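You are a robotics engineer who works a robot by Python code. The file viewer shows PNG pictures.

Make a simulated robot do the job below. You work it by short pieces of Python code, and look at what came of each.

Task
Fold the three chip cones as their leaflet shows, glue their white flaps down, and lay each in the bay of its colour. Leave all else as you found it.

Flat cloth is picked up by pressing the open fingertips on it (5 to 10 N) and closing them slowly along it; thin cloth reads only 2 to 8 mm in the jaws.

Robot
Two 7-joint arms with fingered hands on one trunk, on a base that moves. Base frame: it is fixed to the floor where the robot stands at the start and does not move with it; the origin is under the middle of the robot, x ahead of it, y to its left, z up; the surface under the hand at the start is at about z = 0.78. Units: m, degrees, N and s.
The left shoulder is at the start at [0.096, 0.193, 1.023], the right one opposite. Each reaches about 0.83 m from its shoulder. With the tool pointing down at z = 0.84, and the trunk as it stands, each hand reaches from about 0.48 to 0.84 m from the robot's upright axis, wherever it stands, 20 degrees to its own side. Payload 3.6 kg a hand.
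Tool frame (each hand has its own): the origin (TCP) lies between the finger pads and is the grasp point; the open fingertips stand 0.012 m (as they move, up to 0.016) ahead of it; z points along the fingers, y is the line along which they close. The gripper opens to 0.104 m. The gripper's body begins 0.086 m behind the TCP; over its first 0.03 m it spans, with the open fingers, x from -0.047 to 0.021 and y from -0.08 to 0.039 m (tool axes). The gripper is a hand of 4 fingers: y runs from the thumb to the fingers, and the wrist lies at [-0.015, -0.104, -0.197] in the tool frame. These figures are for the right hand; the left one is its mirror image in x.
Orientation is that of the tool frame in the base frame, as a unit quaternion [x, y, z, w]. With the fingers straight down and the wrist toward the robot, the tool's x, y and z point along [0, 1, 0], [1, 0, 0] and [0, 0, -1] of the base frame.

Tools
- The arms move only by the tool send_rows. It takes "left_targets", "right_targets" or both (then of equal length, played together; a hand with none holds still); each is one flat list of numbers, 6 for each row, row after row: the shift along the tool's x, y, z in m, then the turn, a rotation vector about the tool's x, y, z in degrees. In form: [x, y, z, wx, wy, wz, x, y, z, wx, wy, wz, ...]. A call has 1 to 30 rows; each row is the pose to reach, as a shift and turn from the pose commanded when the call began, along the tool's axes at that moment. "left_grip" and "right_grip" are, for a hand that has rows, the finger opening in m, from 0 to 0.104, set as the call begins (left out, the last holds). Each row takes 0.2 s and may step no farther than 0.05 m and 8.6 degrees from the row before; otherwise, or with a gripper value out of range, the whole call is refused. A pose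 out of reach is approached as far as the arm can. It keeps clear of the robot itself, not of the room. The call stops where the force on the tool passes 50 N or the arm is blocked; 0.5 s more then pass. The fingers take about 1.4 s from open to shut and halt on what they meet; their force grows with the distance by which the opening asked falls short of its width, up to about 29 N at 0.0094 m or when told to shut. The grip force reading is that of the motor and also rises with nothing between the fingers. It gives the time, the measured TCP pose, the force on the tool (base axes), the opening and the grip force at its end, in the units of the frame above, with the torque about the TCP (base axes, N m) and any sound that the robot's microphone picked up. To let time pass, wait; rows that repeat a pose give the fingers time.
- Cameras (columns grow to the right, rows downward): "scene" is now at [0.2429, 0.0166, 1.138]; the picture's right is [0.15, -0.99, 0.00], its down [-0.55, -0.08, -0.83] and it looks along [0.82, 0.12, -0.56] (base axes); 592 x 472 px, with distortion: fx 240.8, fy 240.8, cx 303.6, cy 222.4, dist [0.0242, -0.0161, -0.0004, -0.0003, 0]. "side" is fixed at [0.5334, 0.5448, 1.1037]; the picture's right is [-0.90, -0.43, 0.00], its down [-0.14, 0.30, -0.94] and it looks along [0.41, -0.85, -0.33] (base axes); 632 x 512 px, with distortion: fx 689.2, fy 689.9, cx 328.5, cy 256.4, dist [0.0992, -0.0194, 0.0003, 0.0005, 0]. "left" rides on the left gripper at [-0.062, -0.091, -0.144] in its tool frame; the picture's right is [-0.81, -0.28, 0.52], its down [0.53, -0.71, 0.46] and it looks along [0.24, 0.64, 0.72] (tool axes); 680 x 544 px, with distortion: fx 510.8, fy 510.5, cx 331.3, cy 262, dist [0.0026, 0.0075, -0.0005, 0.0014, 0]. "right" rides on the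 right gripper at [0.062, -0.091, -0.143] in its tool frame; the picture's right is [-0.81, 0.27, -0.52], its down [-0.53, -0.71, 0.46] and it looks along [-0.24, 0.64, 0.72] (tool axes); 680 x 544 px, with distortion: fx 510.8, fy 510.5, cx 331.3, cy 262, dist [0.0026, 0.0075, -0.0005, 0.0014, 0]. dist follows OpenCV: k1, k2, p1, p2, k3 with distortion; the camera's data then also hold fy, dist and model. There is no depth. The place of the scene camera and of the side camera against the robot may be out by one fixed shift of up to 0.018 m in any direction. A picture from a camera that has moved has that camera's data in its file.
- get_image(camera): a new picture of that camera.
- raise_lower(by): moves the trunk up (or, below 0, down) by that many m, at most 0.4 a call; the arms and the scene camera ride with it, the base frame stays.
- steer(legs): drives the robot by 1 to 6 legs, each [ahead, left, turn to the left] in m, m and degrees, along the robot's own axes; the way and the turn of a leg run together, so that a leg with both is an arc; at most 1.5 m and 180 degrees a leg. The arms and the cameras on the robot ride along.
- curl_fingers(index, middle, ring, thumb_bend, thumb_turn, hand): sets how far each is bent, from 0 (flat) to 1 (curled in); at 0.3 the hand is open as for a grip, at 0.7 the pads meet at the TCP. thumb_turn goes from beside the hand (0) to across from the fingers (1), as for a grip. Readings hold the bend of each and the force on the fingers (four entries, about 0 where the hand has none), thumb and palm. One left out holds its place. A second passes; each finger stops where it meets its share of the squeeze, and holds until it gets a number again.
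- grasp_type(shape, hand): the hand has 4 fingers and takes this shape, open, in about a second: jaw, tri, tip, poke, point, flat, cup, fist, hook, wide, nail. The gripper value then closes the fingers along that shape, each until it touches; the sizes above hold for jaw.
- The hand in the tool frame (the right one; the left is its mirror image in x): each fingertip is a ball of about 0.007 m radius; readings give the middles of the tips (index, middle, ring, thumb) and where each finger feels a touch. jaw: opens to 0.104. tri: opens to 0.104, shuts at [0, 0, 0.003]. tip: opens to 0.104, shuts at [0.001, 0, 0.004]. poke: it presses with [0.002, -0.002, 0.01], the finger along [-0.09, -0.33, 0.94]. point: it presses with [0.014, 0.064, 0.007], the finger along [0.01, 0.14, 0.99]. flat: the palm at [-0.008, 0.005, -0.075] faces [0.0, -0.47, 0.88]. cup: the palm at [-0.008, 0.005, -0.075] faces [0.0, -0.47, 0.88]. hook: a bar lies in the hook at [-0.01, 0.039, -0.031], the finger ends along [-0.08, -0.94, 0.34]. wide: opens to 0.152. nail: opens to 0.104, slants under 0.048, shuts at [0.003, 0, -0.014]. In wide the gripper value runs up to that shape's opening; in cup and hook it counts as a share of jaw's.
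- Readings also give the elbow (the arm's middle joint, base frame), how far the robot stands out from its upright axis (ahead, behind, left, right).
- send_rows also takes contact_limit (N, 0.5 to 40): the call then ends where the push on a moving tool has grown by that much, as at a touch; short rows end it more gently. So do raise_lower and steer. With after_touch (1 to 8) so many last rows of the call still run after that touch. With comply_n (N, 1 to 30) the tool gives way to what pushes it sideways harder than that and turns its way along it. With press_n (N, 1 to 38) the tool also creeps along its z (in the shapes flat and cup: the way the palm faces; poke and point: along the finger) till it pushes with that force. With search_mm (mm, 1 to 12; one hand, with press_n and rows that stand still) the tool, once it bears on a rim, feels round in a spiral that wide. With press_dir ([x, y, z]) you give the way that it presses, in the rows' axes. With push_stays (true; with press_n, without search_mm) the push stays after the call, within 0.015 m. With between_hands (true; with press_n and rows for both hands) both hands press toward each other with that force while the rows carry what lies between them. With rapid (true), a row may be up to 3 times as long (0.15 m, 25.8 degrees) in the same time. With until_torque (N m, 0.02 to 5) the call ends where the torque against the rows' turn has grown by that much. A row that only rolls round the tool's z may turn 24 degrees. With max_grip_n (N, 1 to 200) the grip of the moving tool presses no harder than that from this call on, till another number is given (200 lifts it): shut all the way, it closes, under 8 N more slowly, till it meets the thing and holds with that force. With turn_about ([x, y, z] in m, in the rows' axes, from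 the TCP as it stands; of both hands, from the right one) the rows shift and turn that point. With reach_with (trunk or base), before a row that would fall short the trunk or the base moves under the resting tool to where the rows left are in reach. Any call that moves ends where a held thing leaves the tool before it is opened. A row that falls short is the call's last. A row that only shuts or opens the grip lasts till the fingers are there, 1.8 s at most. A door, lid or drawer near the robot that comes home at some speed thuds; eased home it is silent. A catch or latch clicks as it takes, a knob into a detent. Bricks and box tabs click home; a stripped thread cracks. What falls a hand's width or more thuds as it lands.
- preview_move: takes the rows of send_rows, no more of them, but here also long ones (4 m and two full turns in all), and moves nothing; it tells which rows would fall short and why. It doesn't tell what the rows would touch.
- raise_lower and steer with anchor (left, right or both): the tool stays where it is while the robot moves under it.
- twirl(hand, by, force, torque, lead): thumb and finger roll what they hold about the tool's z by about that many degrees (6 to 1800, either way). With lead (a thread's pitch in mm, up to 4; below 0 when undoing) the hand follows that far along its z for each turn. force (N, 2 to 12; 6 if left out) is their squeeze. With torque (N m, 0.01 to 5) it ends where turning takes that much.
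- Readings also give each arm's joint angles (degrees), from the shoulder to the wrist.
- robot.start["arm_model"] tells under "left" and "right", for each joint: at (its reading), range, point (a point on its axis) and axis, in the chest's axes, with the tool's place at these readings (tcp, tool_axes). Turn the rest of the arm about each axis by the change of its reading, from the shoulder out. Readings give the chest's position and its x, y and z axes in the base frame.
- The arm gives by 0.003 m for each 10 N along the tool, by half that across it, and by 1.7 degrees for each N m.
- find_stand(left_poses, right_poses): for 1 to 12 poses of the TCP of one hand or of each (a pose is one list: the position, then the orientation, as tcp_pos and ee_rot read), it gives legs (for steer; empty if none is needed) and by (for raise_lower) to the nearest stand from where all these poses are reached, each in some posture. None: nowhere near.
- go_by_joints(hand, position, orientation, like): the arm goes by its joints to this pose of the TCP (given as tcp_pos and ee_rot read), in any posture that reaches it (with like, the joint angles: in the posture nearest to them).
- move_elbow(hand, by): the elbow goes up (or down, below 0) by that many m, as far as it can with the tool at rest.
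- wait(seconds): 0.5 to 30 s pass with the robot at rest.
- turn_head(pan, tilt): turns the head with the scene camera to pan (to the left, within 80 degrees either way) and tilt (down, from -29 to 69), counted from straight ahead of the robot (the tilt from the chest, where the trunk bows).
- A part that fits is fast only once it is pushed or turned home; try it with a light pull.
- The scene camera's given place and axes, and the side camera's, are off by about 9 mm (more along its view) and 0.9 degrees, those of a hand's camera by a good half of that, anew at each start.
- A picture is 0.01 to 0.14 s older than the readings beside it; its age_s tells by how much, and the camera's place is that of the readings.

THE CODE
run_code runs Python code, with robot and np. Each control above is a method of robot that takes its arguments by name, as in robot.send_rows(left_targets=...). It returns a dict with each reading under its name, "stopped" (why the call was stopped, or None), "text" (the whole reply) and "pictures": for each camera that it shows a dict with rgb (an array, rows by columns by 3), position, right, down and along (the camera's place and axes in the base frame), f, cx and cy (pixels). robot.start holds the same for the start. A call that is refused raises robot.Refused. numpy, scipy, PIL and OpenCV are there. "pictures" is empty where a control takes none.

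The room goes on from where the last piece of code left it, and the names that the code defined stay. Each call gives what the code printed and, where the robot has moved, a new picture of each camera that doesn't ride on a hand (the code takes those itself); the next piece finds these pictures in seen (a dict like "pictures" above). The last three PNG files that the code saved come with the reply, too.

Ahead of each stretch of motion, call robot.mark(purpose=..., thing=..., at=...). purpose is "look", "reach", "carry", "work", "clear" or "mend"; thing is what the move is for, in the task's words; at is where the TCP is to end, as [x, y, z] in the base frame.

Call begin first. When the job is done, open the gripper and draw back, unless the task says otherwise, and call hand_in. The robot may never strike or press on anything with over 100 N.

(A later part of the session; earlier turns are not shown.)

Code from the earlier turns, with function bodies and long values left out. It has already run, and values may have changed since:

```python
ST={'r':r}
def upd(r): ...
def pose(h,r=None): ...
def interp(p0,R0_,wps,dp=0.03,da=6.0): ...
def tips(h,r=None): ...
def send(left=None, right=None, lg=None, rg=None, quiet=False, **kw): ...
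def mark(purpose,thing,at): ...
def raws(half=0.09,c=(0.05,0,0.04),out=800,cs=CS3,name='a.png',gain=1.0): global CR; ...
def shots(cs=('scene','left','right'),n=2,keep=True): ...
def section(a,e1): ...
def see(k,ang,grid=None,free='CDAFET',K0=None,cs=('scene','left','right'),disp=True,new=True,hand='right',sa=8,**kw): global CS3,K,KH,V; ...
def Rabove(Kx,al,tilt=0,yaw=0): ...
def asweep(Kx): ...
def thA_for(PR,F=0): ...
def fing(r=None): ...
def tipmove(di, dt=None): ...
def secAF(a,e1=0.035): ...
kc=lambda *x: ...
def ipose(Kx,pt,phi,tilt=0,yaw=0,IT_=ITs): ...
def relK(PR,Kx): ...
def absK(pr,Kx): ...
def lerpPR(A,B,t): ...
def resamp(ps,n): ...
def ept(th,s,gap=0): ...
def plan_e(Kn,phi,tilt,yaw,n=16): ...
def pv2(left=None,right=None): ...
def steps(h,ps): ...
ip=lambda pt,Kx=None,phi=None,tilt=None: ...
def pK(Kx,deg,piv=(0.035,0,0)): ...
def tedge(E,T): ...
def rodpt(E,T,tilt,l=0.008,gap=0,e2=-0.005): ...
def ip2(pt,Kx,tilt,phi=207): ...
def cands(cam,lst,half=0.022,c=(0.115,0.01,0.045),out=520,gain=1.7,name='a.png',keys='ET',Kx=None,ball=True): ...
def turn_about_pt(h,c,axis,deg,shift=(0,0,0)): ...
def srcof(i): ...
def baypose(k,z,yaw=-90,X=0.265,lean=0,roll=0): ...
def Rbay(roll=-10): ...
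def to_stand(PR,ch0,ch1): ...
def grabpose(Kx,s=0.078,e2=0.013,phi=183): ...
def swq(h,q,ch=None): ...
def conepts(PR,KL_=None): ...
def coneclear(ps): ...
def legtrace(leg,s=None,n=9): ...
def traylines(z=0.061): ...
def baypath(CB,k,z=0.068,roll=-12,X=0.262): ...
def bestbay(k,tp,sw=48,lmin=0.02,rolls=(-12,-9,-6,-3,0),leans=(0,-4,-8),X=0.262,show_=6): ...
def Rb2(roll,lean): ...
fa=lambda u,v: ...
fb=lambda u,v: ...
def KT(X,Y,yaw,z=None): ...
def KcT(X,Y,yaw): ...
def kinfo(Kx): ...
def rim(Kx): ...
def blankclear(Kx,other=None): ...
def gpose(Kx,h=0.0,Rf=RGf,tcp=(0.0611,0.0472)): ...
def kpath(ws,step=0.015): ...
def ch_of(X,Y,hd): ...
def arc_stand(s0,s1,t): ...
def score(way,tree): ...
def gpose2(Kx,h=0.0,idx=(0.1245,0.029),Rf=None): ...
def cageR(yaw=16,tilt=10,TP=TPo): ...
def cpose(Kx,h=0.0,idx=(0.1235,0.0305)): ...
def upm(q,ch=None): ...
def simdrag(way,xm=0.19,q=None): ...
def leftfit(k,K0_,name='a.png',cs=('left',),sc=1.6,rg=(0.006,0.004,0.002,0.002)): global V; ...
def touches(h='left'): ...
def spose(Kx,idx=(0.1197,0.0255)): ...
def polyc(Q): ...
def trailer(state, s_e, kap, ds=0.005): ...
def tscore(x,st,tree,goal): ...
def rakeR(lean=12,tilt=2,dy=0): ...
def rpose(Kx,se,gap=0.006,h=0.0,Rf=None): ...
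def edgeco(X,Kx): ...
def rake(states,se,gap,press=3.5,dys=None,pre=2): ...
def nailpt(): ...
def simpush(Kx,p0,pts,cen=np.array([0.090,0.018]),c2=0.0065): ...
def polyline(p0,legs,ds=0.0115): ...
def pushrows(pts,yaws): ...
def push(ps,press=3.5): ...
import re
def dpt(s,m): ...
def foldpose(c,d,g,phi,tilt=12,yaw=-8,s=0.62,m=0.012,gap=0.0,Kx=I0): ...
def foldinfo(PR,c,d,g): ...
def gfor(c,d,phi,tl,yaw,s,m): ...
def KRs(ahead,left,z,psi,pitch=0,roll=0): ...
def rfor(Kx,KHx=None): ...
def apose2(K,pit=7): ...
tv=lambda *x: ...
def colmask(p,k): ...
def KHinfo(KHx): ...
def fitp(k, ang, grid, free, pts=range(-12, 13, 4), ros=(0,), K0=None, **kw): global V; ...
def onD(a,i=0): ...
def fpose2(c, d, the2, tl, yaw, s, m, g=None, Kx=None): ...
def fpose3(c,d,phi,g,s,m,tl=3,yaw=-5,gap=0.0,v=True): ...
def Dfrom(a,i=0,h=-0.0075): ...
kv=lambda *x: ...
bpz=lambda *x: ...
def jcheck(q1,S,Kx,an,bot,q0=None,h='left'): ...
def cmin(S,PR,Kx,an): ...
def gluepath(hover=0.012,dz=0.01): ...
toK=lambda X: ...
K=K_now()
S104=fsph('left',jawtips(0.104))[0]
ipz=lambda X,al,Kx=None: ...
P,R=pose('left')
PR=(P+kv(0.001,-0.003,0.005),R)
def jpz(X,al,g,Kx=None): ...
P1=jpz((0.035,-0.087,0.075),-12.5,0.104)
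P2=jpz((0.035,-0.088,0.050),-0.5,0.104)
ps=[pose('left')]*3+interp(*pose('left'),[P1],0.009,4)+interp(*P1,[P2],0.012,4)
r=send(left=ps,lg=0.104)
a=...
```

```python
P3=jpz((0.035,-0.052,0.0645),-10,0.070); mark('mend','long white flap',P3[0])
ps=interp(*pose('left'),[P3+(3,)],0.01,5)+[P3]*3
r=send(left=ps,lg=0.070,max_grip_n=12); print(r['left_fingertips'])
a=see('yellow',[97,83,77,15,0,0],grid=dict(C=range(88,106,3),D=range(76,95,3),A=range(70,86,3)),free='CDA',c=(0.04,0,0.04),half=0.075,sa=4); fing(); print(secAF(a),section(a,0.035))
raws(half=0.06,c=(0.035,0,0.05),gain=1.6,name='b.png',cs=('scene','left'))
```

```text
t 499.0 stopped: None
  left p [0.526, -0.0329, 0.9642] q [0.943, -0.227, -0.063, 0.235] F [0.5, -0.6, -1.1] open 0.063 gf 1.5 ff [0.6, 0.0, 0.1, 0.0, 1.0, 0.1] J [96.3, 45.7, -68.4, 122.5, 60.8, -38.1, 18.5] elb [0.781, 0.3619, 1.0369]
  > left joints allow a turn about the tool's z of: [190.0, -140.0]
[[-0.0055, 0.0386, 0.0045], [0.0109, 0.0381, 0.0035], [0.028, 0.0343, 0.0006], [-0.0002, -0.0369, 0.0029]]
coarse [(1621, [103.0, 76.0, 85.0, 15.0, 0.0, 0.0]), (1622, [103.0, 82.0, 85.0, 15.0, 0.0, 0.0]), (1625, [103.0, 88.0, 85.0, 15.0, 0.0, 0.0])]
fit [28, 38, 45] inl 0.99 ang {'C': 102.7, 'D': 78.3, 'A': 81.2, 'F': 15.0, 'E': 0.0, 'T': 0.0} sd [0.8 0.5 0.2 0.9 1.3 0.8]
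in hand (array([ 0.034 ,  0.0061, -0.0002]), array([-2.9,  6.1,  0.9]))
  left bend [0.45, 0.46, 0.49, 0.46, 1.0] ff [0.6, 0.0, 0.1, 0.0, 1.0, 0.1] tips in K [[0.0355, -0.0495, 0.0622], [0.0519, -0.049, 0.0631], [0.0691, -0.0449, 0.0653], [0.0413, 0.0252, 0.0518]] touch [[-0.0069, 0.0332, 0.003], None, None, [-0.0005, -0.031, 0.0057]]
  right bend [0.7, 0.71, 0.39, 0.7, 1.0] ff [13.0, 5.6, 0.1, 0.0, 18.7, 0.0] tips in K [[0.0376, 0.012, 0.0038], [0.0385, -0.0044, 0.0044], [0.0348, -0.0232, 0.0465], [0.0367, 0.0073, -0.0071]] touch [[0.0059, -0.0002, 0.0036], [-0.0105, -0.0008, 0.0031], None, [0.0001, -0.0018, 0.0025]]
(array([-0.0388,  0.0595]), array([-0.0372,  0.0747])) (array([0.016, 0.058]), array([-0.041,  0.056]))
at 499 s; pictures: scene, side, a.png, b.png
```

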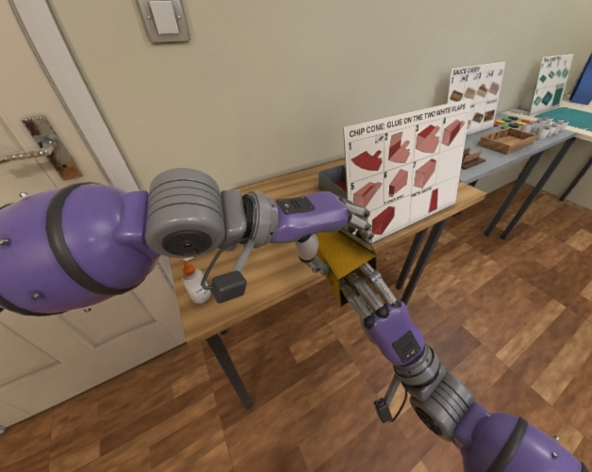

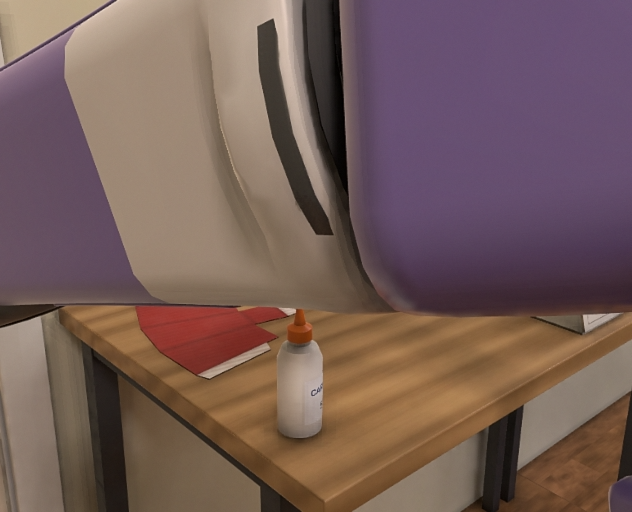

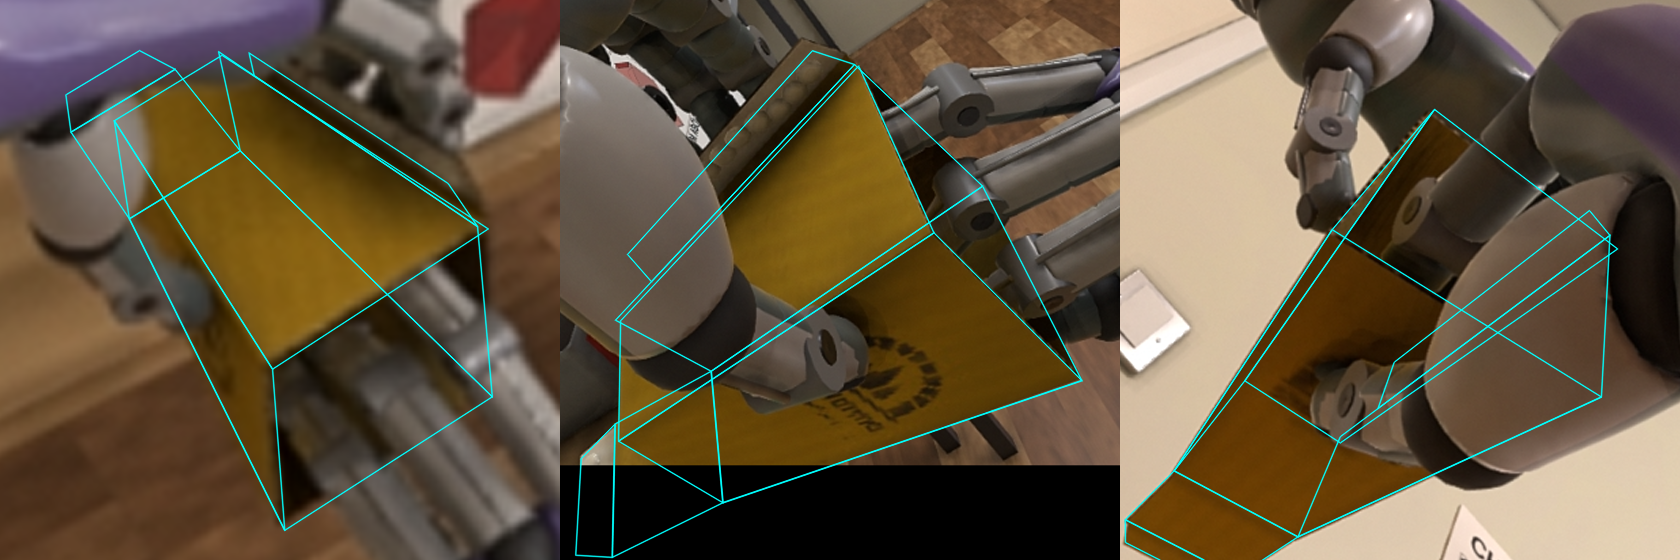

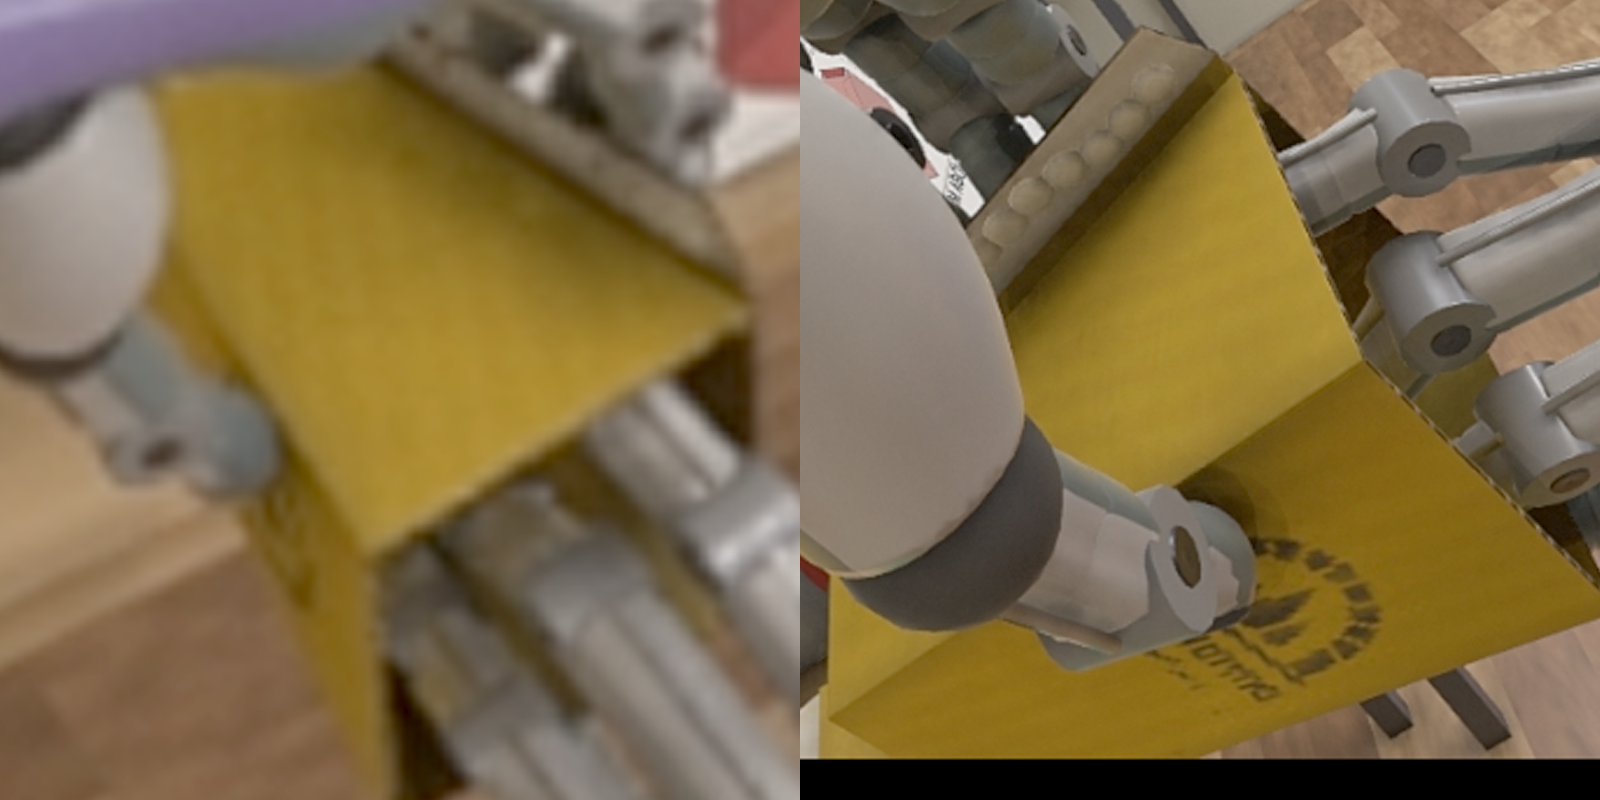

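```python
def tipsto(Xi,e3t,Kx=None):
    # pose that puts the left index tip at Xi (cone frame) and the thumb tip at the height e3t, with the fingers as they are
    Kx=Kx or K; tp=np.array(ST['r']['left_fingertips']); al=min(np.arange(-40,15,0.25),key=lambda al:abs((Kx[1].T@Rabove(Kx,al)@(tp[3]-tp[0]))[2]+Xi[2]-e3t)); R_=Rabove(Kx,al)
    return Kx[0]+Kx[1]@np.array(Xi)-R_@tp[0],R_
PR=tipsto((0.035,-0.038,0.0695),0.051); mark('mend','long white flap',PR[0])
r=send(left=interp(*pose('left'),[PR],0.005,3),quiet=True); print(r['time_s'],r['left_opening']); fing()
T=toK(tips('left'))
if abs(T[0,2]-0.0695)<0.003:
    P,R=pose('left'); tp=np.array(r['left_fingertips']); g=0.050; PR=jpz((0.035,-0.0235,0.0705),-17,g); print(toK(PR[0])-toK(P))
    mark('work','long white flap',PR[0])
    r=send(left=interp(P,R,[PR+(3,)],0.005,3)+[PR]*3,lg=g,max_grip_n=10); print(r['left_fingertips'])
a=see('yellow',[90,88,90,60,0,0],grid=dict(C=range(82,101,3),D=range(78,98,3)),free='CD',c=(0.04,0,0.04),half=0.075,sa=4,disp=False); fing(); print(secAF(a),section(a,0.035))
raws(half=0.06,c=(0.035,0,0.05),gain=1.6,name='b.png',cs=('scene','left'))
```

```text
500.1 0.0668
  left bend [0.43, 0.44, 0.43, 0.46, 0.99] ff [0.2, 0.0, 0.0, 0.0, 0.1, 0.0] tips in K [[0.0354, -0.041, 0.0719], [0.0523, -0.041, 0.0716], [0.0689, -0.041, 0.0753], [0.0413, 0.0398, 0.0506]] touch None
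  right bend [0.7, 0.71, 0.39, 0.7, 1.0] ff [12.5, 5.9, 0.0, 0.0, 18.5, 0.1] tips in K [[0.0375, 0.0119, 0.0039], [0.0384, -0.0045, 0.0045], [0.0347, -0.0233, 0.0466], [0.0366, 0.0072, -0.007]] touch [[0.0054, 0.0003, 0.0039], [-0.0113, -0.0004, 0.0031], None, [0.0013, -0.0018, 0.003]]
[-0.0003  0.0073  0.0009]
t 501.9 stopped: None
  left p [0.5338, -0.0151, 0.9631] q [0.925, -0.218, -0.075, 0.302] F [0.7, 0.0, 1.3] open 0.0391 gf 1.4 ff [1.5, 0.0, 0.0, 0.1, 0.5, 0.0] J [88.1, 51.7, -65.4, 126.9, 54.2, -28.1, 19.5] elb [0.7852, 0.4043, 1.0208]
  > left joints allow a turn about the tool's z of: [10.0, -90.0]
[[-0.0063, 0.0278, 0.0039], [0.0106, 0.0263, 0.003], [0.0282, 0.0235, 0.0003], [0.0006, -0.0263, 0.0026]]
coarse [(1954, [97.0, 87.0, 90.0, 60.0, 0.0, 0.0]), (1957, [97.0, 81.0, 90.0, 60.0, 0.0, 0.0]), (1978, [97.0, 84.0, 90.0, 60.0, 0.0, 0.0])]
fit [17, 56, 44] inl 0.94 ang {'C': 91.5, 'D': 87.5, 'A': 90.0, 'F': 60.0, 'E': 0.0, 'T': 0.0} sd [0.7 0.5 0.3 0.9 0.7]
in hand (array([ 0.0326,  0.0091, -0.0008]), array([-4.3,  4. ,  3.6]))
  left bend [0.54, 0.55, 0.59, 0.57, 1.0] ff [1.5, 0.0, 0.0, 0.1, 0.5, 0.0] tips in K [[0.036, -0.0134, 0.0711], [0.0529, -0.0113, 0.0709], [0.0704, -0.0073, 0.0718], [0.0411, 0.038, 0.0536]] touch [[-0.0095, 0.029, 0.0113], None, None, [-0.0009, -0.0193, 0.006]]
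  right bend [0.7, 0.71, 0.39, 0.71, 1.0] ff [13.9, 3.9, 0.1, 0.0, 19.8, 0.0] tips in K [[0.0362, 0.0152, 0.0028], [0.0365, -0.0015, 0.0029], [0.0359, -0.0172, 0.0471], [0.0363, 0.0105, -0.0075]] touch [[0.0061, -0.0007, 0.0039], [-0.0108, -0.0016, 0.0033], None, [0.0006, -0.0012, 0.0025]]
(array([-0.0295,  0.06  ]), array([-0.0165,  0.0674])) (array([0.028, 0.06 ]), array([-0.029,  0.06 ]))
at 502 s; pictures: scene, side, b.png
```

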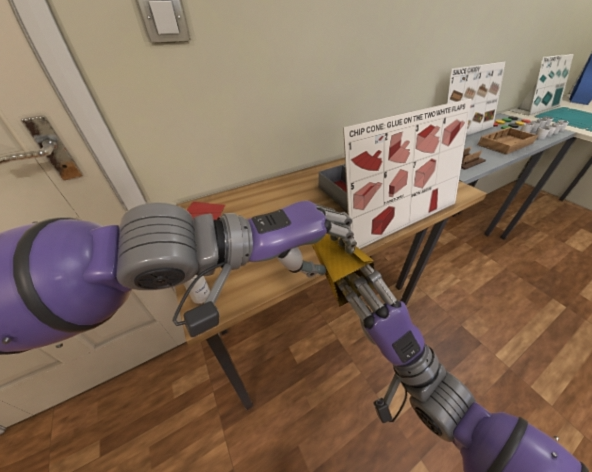

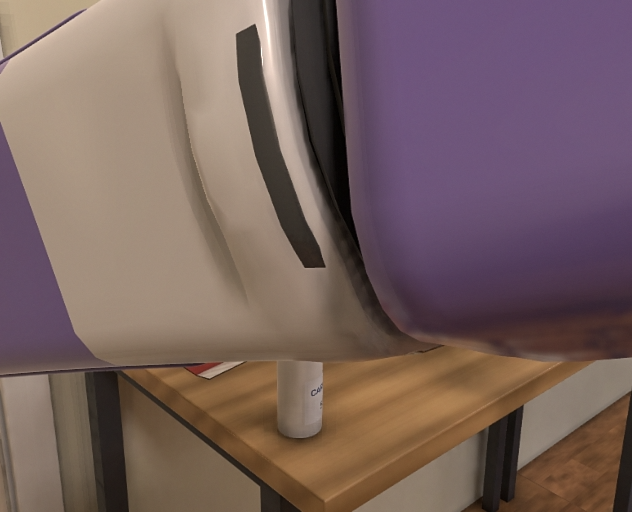

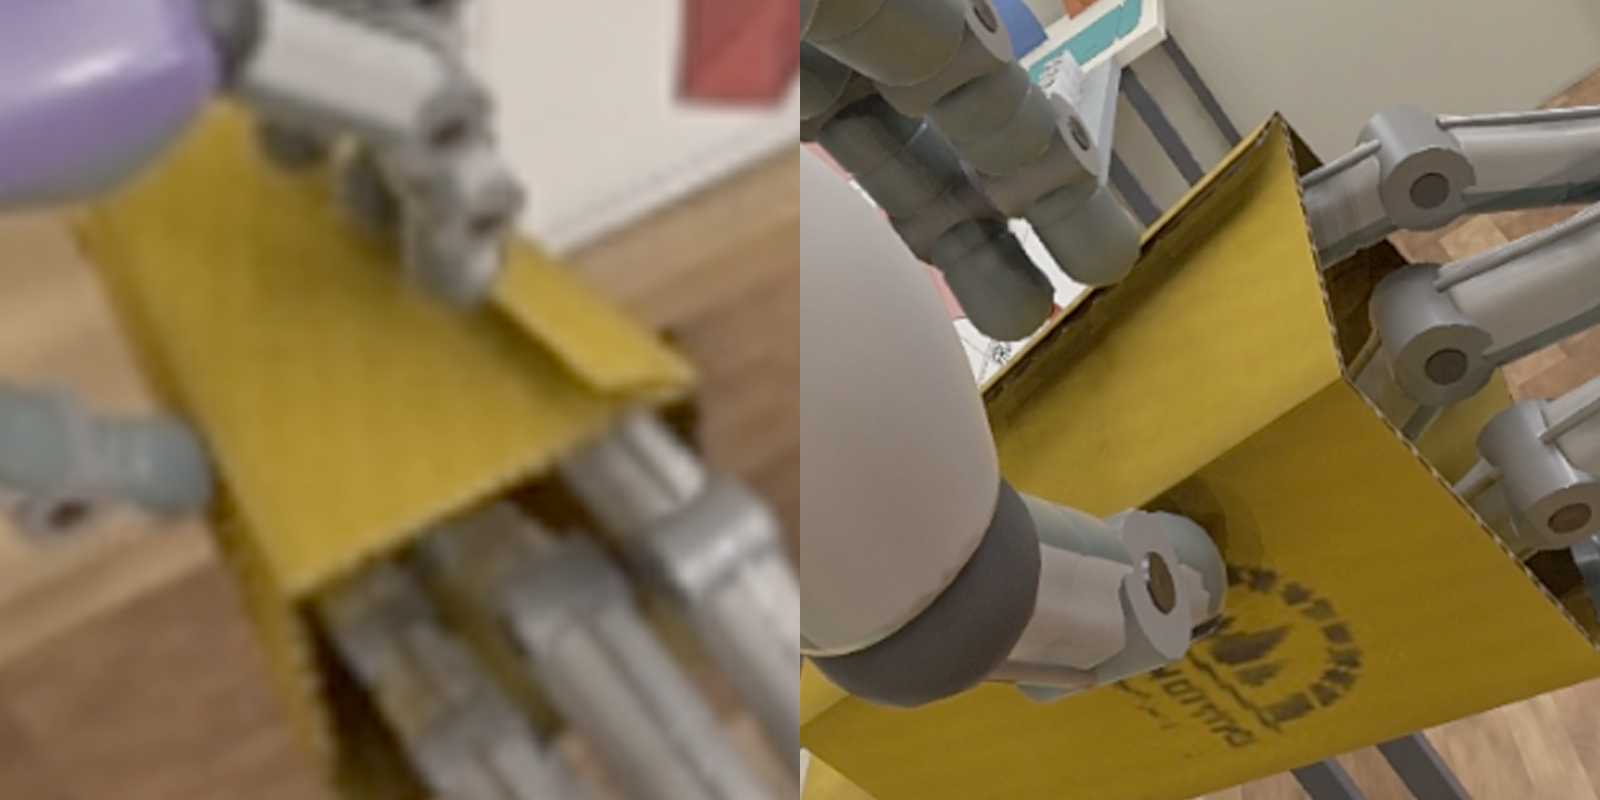

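```python
PR=tipmove((-0.0045,-0.003),-0.003); mark('work','long white flap',PR[0])
r=send(left=interp(*pose('left'),[PR],0.003,2)+[PR],quiet=True); print(r['time_s'],r['left_opening']); fing()
r=upd(robot.curl_fingers(hand='right',ring=0.34)); print(r['time_s'],r['left_opening'],r['right_fingertips'][2])
a=see('yellow',[91,88,89,85,0,0],grid=dict(C=range(82,101,3),D=range(78,98,3)),free='CD',c=(0.04,0,0.04),half=0.075,sa=4,disp=False); fing(); print(secAF(a),section(a,0.035))
raws(half=0.06,c=(0.035,0,0.05),gain=1.6,name='b.png',cs=('scene','left'))
```

```text
502.7 0.0407
  left bend [0.53, 0.54, 0.59, 0.55, 1.0] ff [1.9, 0.1, 0.1, 0.0, 0.3, 0.0] tips in K [[0.0361, -0.02, 0.0692], [0.0533, -0.0178, 0.0673], [0.0703, -0.0126, 0.0692], [0.0398, 0.0348, 0.05]] touch [[-0.0092, 0.0306, 0.0116], None, None, [-0.0012, -0.0206, 0.0061]]
  right bend [0.7, 0.71, 0.39, 0.71, 1.0] ff [14.1, 3.7, 0.1, 0.0, 19.8, 0.0] tips in K [[0.0362, 0.0151, 0.0028], [0.0365, -0.0017, 0.0029], [0.0359, -0.0175, 0.0471], [0.0363, 0.0104, -0.0074]] touch [[0.0058, -0.0002, 0.0042], [-0.0107, -0.0018, 0.0031], None, [0.0009, -0.0023, 0.0031]]
503.6 0.0411 [-0.0239, 0.0512, 0.0001]
coarse [(2188, [91.0, 96.0, 89.0, 85.0, 0.0, 0.0]), (2189, [91.0, 93.0, 89.0, 85.0, 0.0, 0.0]), (2190, [91.0, 90.0, 89.0, 85.0, 0.0, 0.0])]
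fit [14, 57, 43] inl 0.89 ang {'C': 93.4, 'D': 83.1, 'A': 89.0, 'F': 85.0, 'E': 0.0, 'T': 0.0} sd [0.7 0.5 0.3 1.1 1.2]
in hand (array([ 0.0338,  0.0044, -0.0004]), array([-8.4,  6.1,  3.2]))
  left bend [0.53, 0.54, 0.59, 0.55, 1.0] ff [4.3, 0.0, 0.1, 0.0, 0.8, 0.1] tips in K [[0.0379, -0.0207, 0.0695], [0.0548, -0.0177, 0.0688], [0.0713, -0.0113, 0.0712], [0.0387, 0.0344, 0.0496]] touch [[-0.0087, 0.031, 0.0124], None, None, [-0.0011, -0.0216, 0.0057]]
  right bend [0.7, 0.71, 0.37, 0.71, 1.0] ff [14.9, 5.8, 6.5, 0.0, 18.1, 0.1] tips in K [[0.0368, 0.0108, 0.0033], [0.0382, -0.0056, 0.0043], [0.0319, -0.0163, 0.0522], [0.0355, 0.0053, -0.0061]] touch [[0.0056, 0.0009, 0.0044], [-0.0111, -0.0003, 0.0031], [-0.0257, 0.0634, -0.0144], [0.0009, -0.0014, 0.0028]]
(array([-0.0306,  0.06  ]), array([-0.0156,  0.0613])) (array([0.026, 0.06 ]), array([-0.031,  0.062]))
at 504 s; pictures: scene, side, b.png
```

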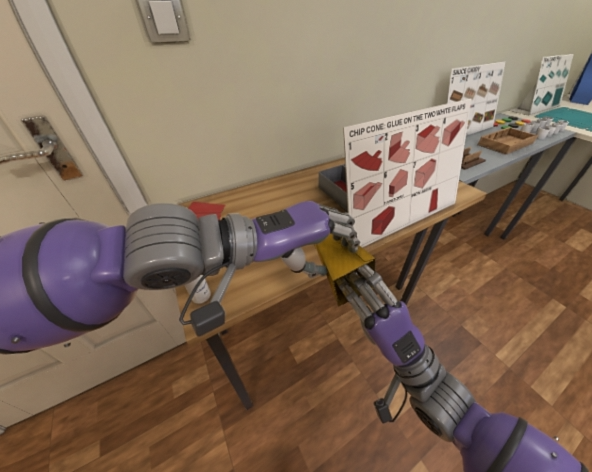

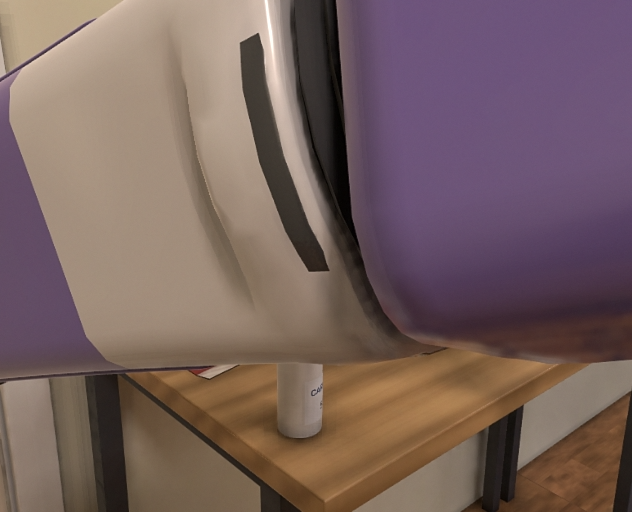

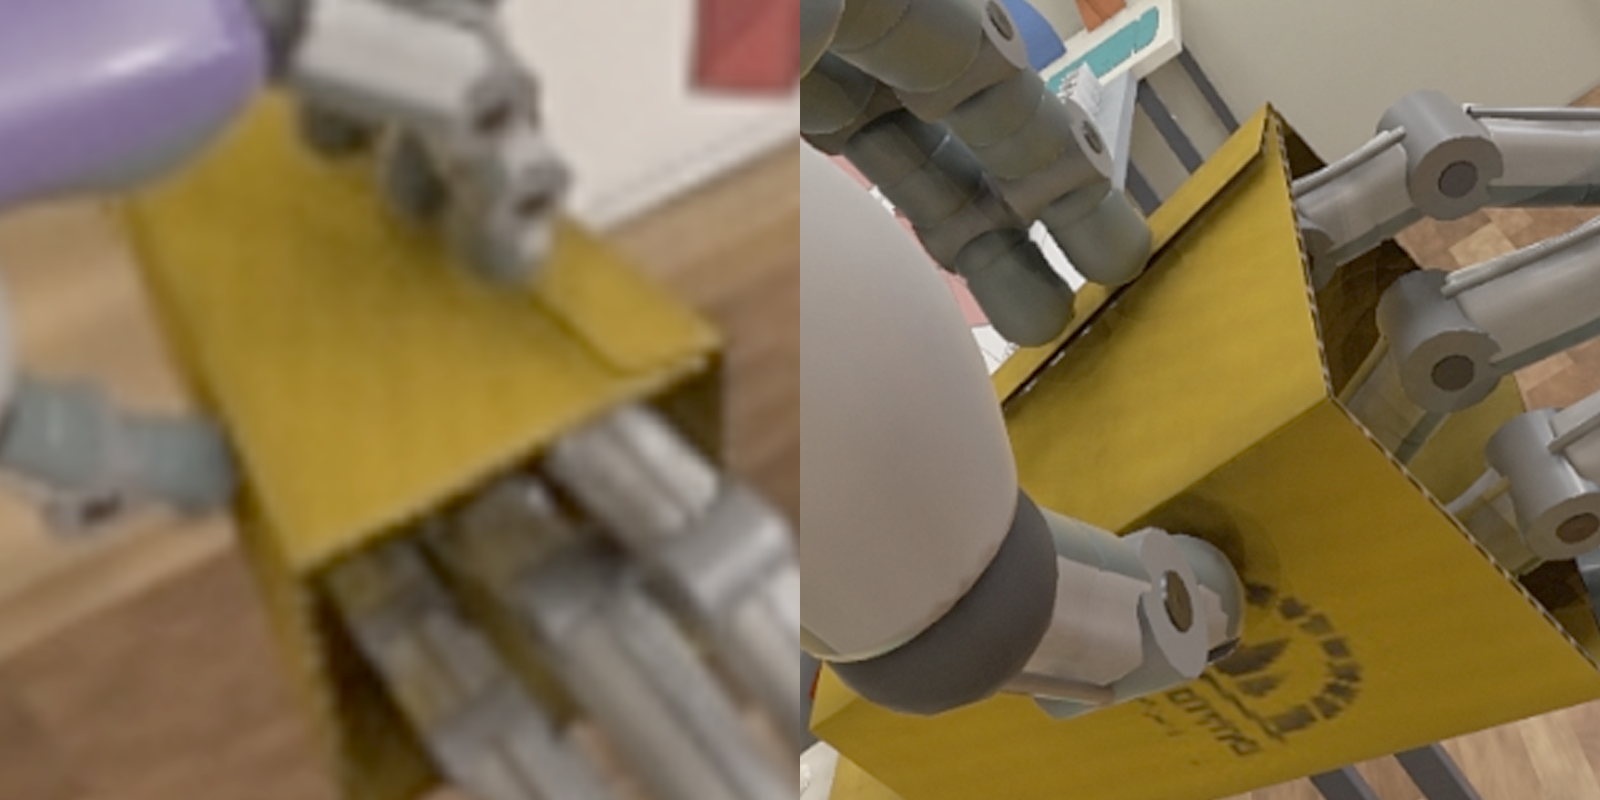

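```python
r=upd(robot.wait(seconds=2.5)); print(r['time_s'],r['left_opening']); fing()
a=see('yellow',[92,86,87,88,0,0],free='CD',c=(0.04,0,0.04),half=0.075,sa=4,disp=False); print(section(a,0.035))
raws(half=0.06,c=(0.035,0,0.05),gain=1.6,name='b.png',cs=('scene','left'))
```

```text
506.1 0.0411
  left bend [0.53, 0.54, 0.59, 0.55, 1.0] ff [4.0, 0.0, 0.1, 0.1, 0.9, 0.0] tips in K [[0.0382, -0.0207, 0.0695], [0.0551, -0.0177, 0.0688], [0.0715, -0.0112, 0.0711], [0.0388, 0.0344, 0.0496]] touch [[-0.009, 0.0308, 0.0121], None, None, [-0.0003, -0.0218, 0.0057]]
  right bend [0.7, 0.71, 0.36, 0.71, 1.0] ff [15.0, 5.9, 6.2, 0.0, 18.1, 0.0] tips in K [[0.0367, 0.011, 0.0033], [0.0379, -0.0058, 0.0056], [0.0304, -0.0168, 0.053], [0.0354, 0.0055, -0.0061]] touch [[0.0057, 0.0008, 0.0041], [-0.0107, -0.0005, 0.0028], [-0.0261, 0.0637, -0.0151], [0.0007, -0.0011, 0.0035]]
fit [14, 54, 44] inl 0.91 ang {'C': 94.3, 'D': 82.8, 'A': 87.0, 'F': 88.0, 'E': 0.0, 'T': 0.0} sd [0.7 0.5 0.2 1.1 1.2]
in hand (array([ 0.0337,  0.0046, -0.0006]), array([-8.4,  6.9,  2.6]))
(array([0.025, 0.06 ]), array([-0.032,  0.062]))
at 506 s; pictures: scene, side, b.png
```

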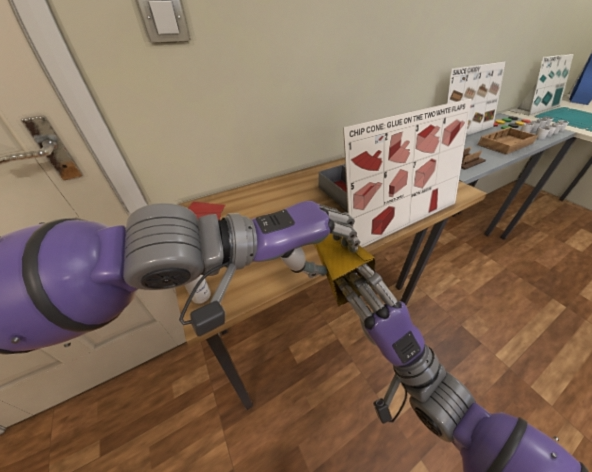

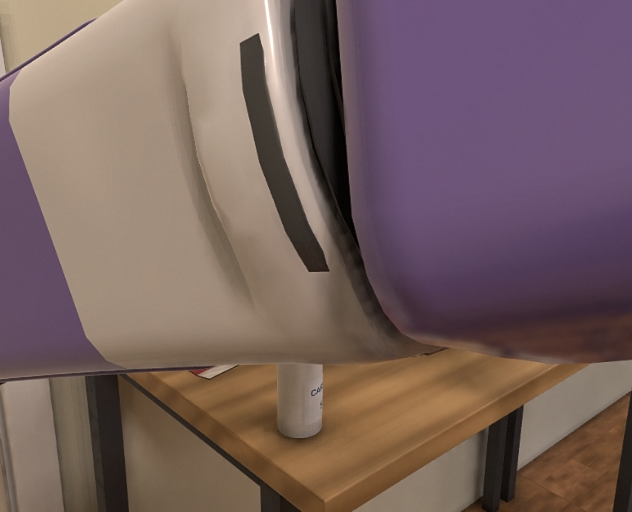

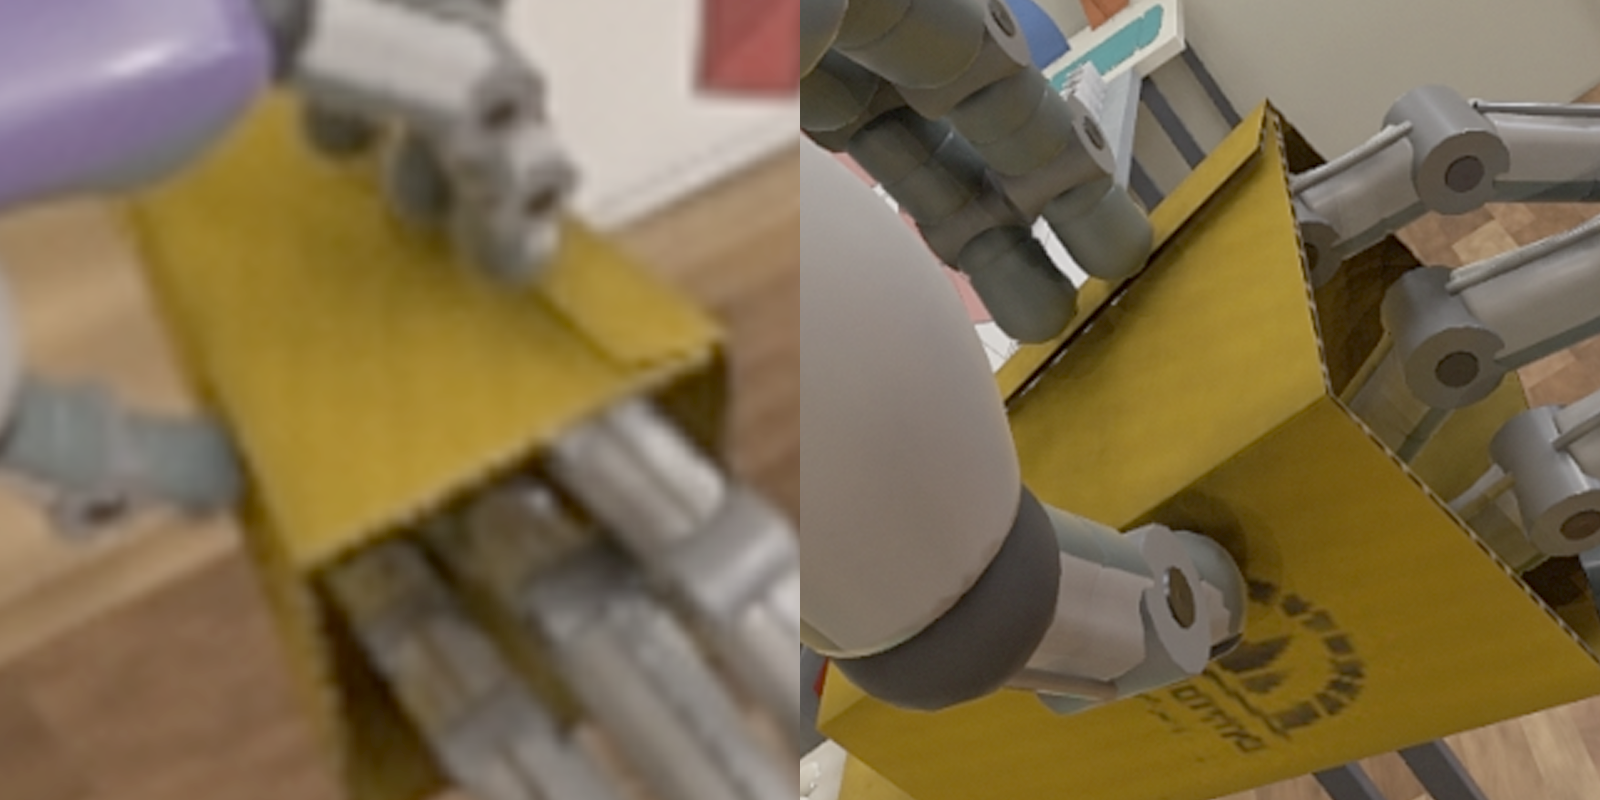

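```python
r=upd(robot.wait(seconds=30)); print(r['time_s'],r['left_opening']); fing()
V=shots(('scene','left','right')); raws(half=0.06,c=(0.035,0,0.05),gain=1.6,name='b.png',cs=('scene','left'))
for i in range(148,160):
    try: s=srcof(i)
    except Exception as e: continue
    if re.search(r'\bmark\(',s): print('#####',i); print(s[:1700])
```

```text
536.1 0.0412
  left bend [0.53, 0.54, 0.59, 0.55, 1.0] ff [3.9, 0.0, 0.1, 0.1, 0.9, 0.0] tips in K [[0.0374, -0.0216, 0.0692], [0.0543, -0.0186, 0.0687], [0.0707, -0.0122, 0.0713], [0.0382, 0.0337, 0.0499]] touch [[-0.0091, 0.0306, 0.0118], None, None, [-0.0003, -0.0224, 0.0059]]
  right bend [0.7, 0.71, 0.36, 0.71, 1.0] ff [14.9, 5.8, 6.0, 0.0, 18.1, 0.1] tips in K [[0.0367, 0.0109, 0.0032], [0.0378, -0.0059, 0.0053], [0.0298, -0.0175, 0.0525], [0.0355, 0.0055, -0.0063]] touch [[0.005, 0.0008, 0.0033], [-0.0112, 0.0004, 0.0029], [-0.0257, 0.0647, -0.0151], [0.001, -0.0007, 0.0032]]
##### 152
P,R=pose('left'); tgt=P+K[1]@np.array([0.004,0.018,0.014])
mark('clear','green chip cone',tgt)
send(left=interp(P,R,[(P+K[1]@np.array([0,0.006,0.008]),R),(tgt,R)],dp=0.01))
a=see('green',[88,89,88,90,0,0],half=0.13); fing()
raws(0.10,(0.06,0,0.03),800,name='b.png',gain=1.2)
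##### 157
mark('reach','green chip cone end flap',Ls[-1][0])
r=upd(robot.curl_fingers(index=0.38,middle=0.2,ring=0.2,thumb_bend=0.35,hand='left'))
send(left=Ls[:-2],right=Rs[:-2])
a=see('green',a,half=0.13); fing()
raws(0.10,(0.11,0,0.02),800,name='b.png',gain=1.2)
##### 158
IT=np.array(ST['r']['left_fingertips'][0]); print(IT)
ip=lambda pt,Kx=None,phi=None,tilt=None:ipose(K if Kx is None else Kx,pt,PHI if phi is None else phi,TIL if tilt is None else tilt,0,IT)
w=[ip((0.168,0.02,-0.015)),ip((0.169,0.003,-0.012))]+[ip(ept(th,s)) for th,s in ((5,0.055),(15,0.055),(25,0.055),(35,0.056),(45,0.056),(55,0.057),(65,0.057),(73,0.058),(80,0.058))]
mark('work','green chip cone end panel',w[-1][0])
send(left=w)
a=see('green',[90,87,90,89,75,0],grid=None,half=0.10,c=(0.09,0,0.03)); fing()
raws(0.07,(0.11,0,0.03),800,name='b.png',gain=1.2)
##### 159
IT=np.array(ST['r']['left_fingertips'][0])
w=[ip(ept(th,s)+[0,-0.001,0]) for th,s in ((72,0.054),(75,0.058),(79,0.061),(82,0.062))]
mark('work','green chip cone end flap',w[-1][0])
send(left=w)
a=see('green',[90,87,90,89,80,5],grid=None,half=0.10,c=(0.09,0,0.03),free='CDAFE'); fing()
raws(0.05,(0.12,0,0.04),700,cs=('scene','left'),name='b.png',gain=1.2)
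at 536 s; pictures: scene, side, b.png
```

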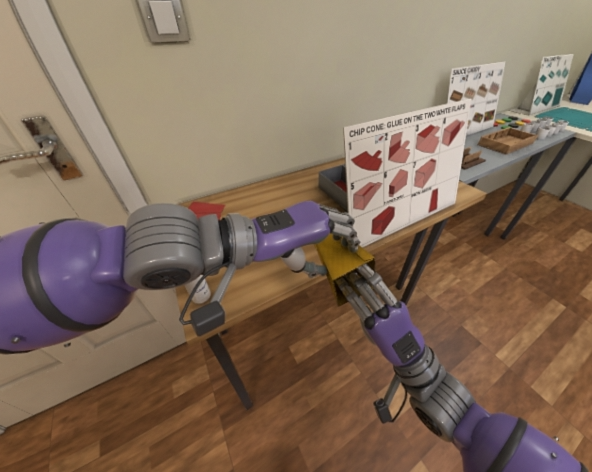

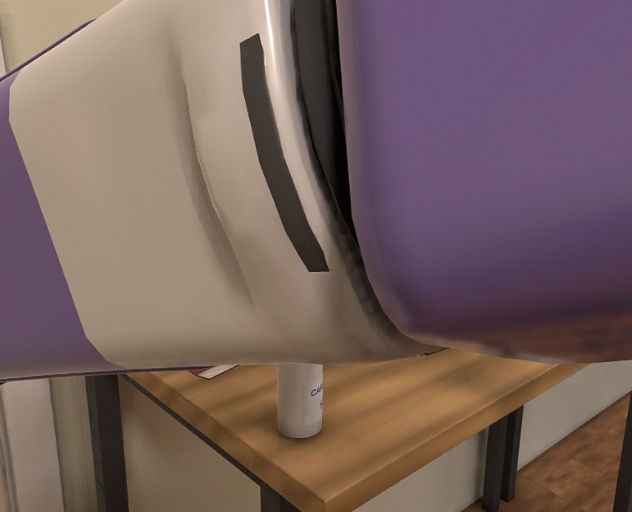

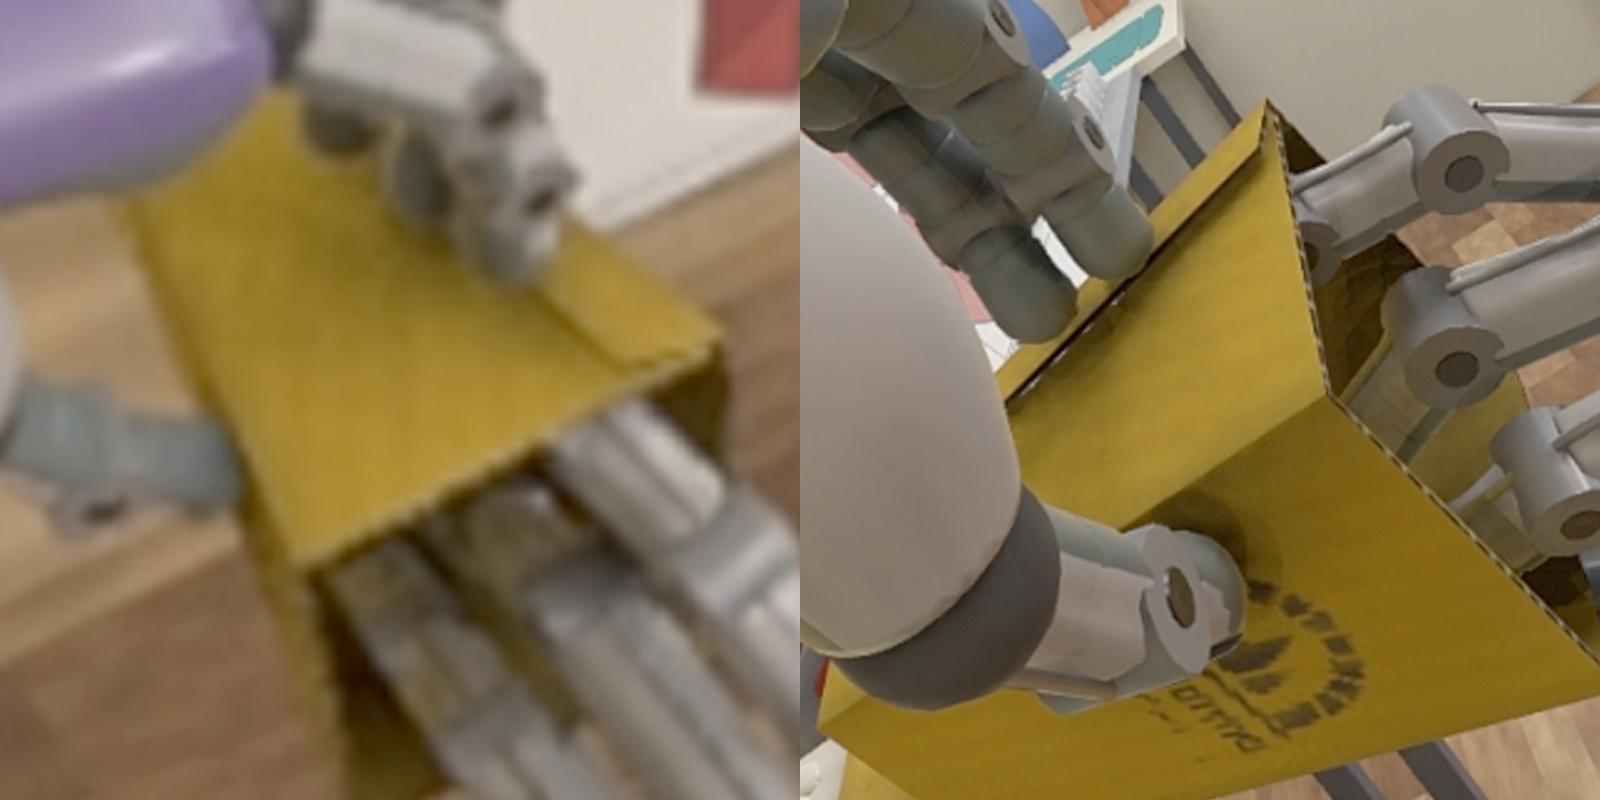

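```python
P,R=pose('left'); w=[(P+kv(0,0.0,0.004),R),(P+kv(0.002,0.006,0.009),R),(P+kv(0.006,0.018,0.014),R)]
mark('clear','long white flap',w[-1][0])
r=send(left=w)
a=see('yellow',[91,87,88,89,0,0],grid=dict(C=range(82,101,3),D=range(78,98,3)),free='CDAE',half=0.11,sa=4); fing()
raws(0.07,(0.045,0,0.04),800,name='b.png',gain=1.4,cs=('scene','left'))
```

```text
t 537.4 stopped: stopped in row 3 (left hand): the held thing left the tool; the commanded pose is now the measured one
  left p [0.5447, -0.0097, 0.967] q [0.926, -0.218, -0.074, 0.3] F [-0.1, 0.4, -0.2] open 0.0488 gf 0.0 ff [0.1, 0.0, 0.1, 0.0, 0.0, 0.0] J [89.2, 54.3, -65.7, 127.4, 57.9, -26.8, 17.2] elb [0.7871, 0.4166, 1.0303]
  > left joints allow a turn about the tool's z of: [0.0, -90.0]
  > stopped in row 3 (left hand): the held thing left the tool; the commanded pose is now the measured one
coarse [(2384, [91.0, 81.0, 88.0, 89.0, 0.0, 0.0]), (2390, [94.0, 81.0, 88.0, 89.0, 0.0, 0.0]), (2433, [91.0, 84.0, 88.0, 89.0, 0.0, 0.0])]
fit [20, 64, 58] inl 0.91 ang {'C': 96.0, 'D': 80.0, 'A': 80.9, 'F': 89.0, 'E': 0.9, 'T': 0.0} sd [0.7 0.6 0.2 0.8 1.  0.6 0.7]
in hand (array([ 0.0348,  0.0032, -0.0013]), array([-5.5,  9.9, -1.6]))
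  left bend [0.51, 0.51, 0.51, 0.51, 1.0] ff [0.1, 0.0, 0.1, 0.0, 0.0, 0.0] tips in K [[0.038, -0.0181, 0.0757], [0.0544, -0.0193, 0.0768], [0.0712, -0.0165, 0.082], [0.042, 0.0436, 0.0607]] touch None
  right bend [0.7, 0.7, 0.35, 0.71, 1.0] ff [13.1, 5.5, 0.0, 0.1, 18.7, 0.0] tips in K [[0.0378, 0.0091, 0.0032], [0.0386, -0.008, 0.0055], [0.0282, -0.0274, 0.0504], [0.0369, 0.0045, -0.0068]] touch [[0.006, -0.0006, 0.0041], [-0.0116, 0.0013, 0.0033], None, [0.0006, -0.0007, 0.0033]]
at 537 s; pictures: scene, side, a.png, b.png
```

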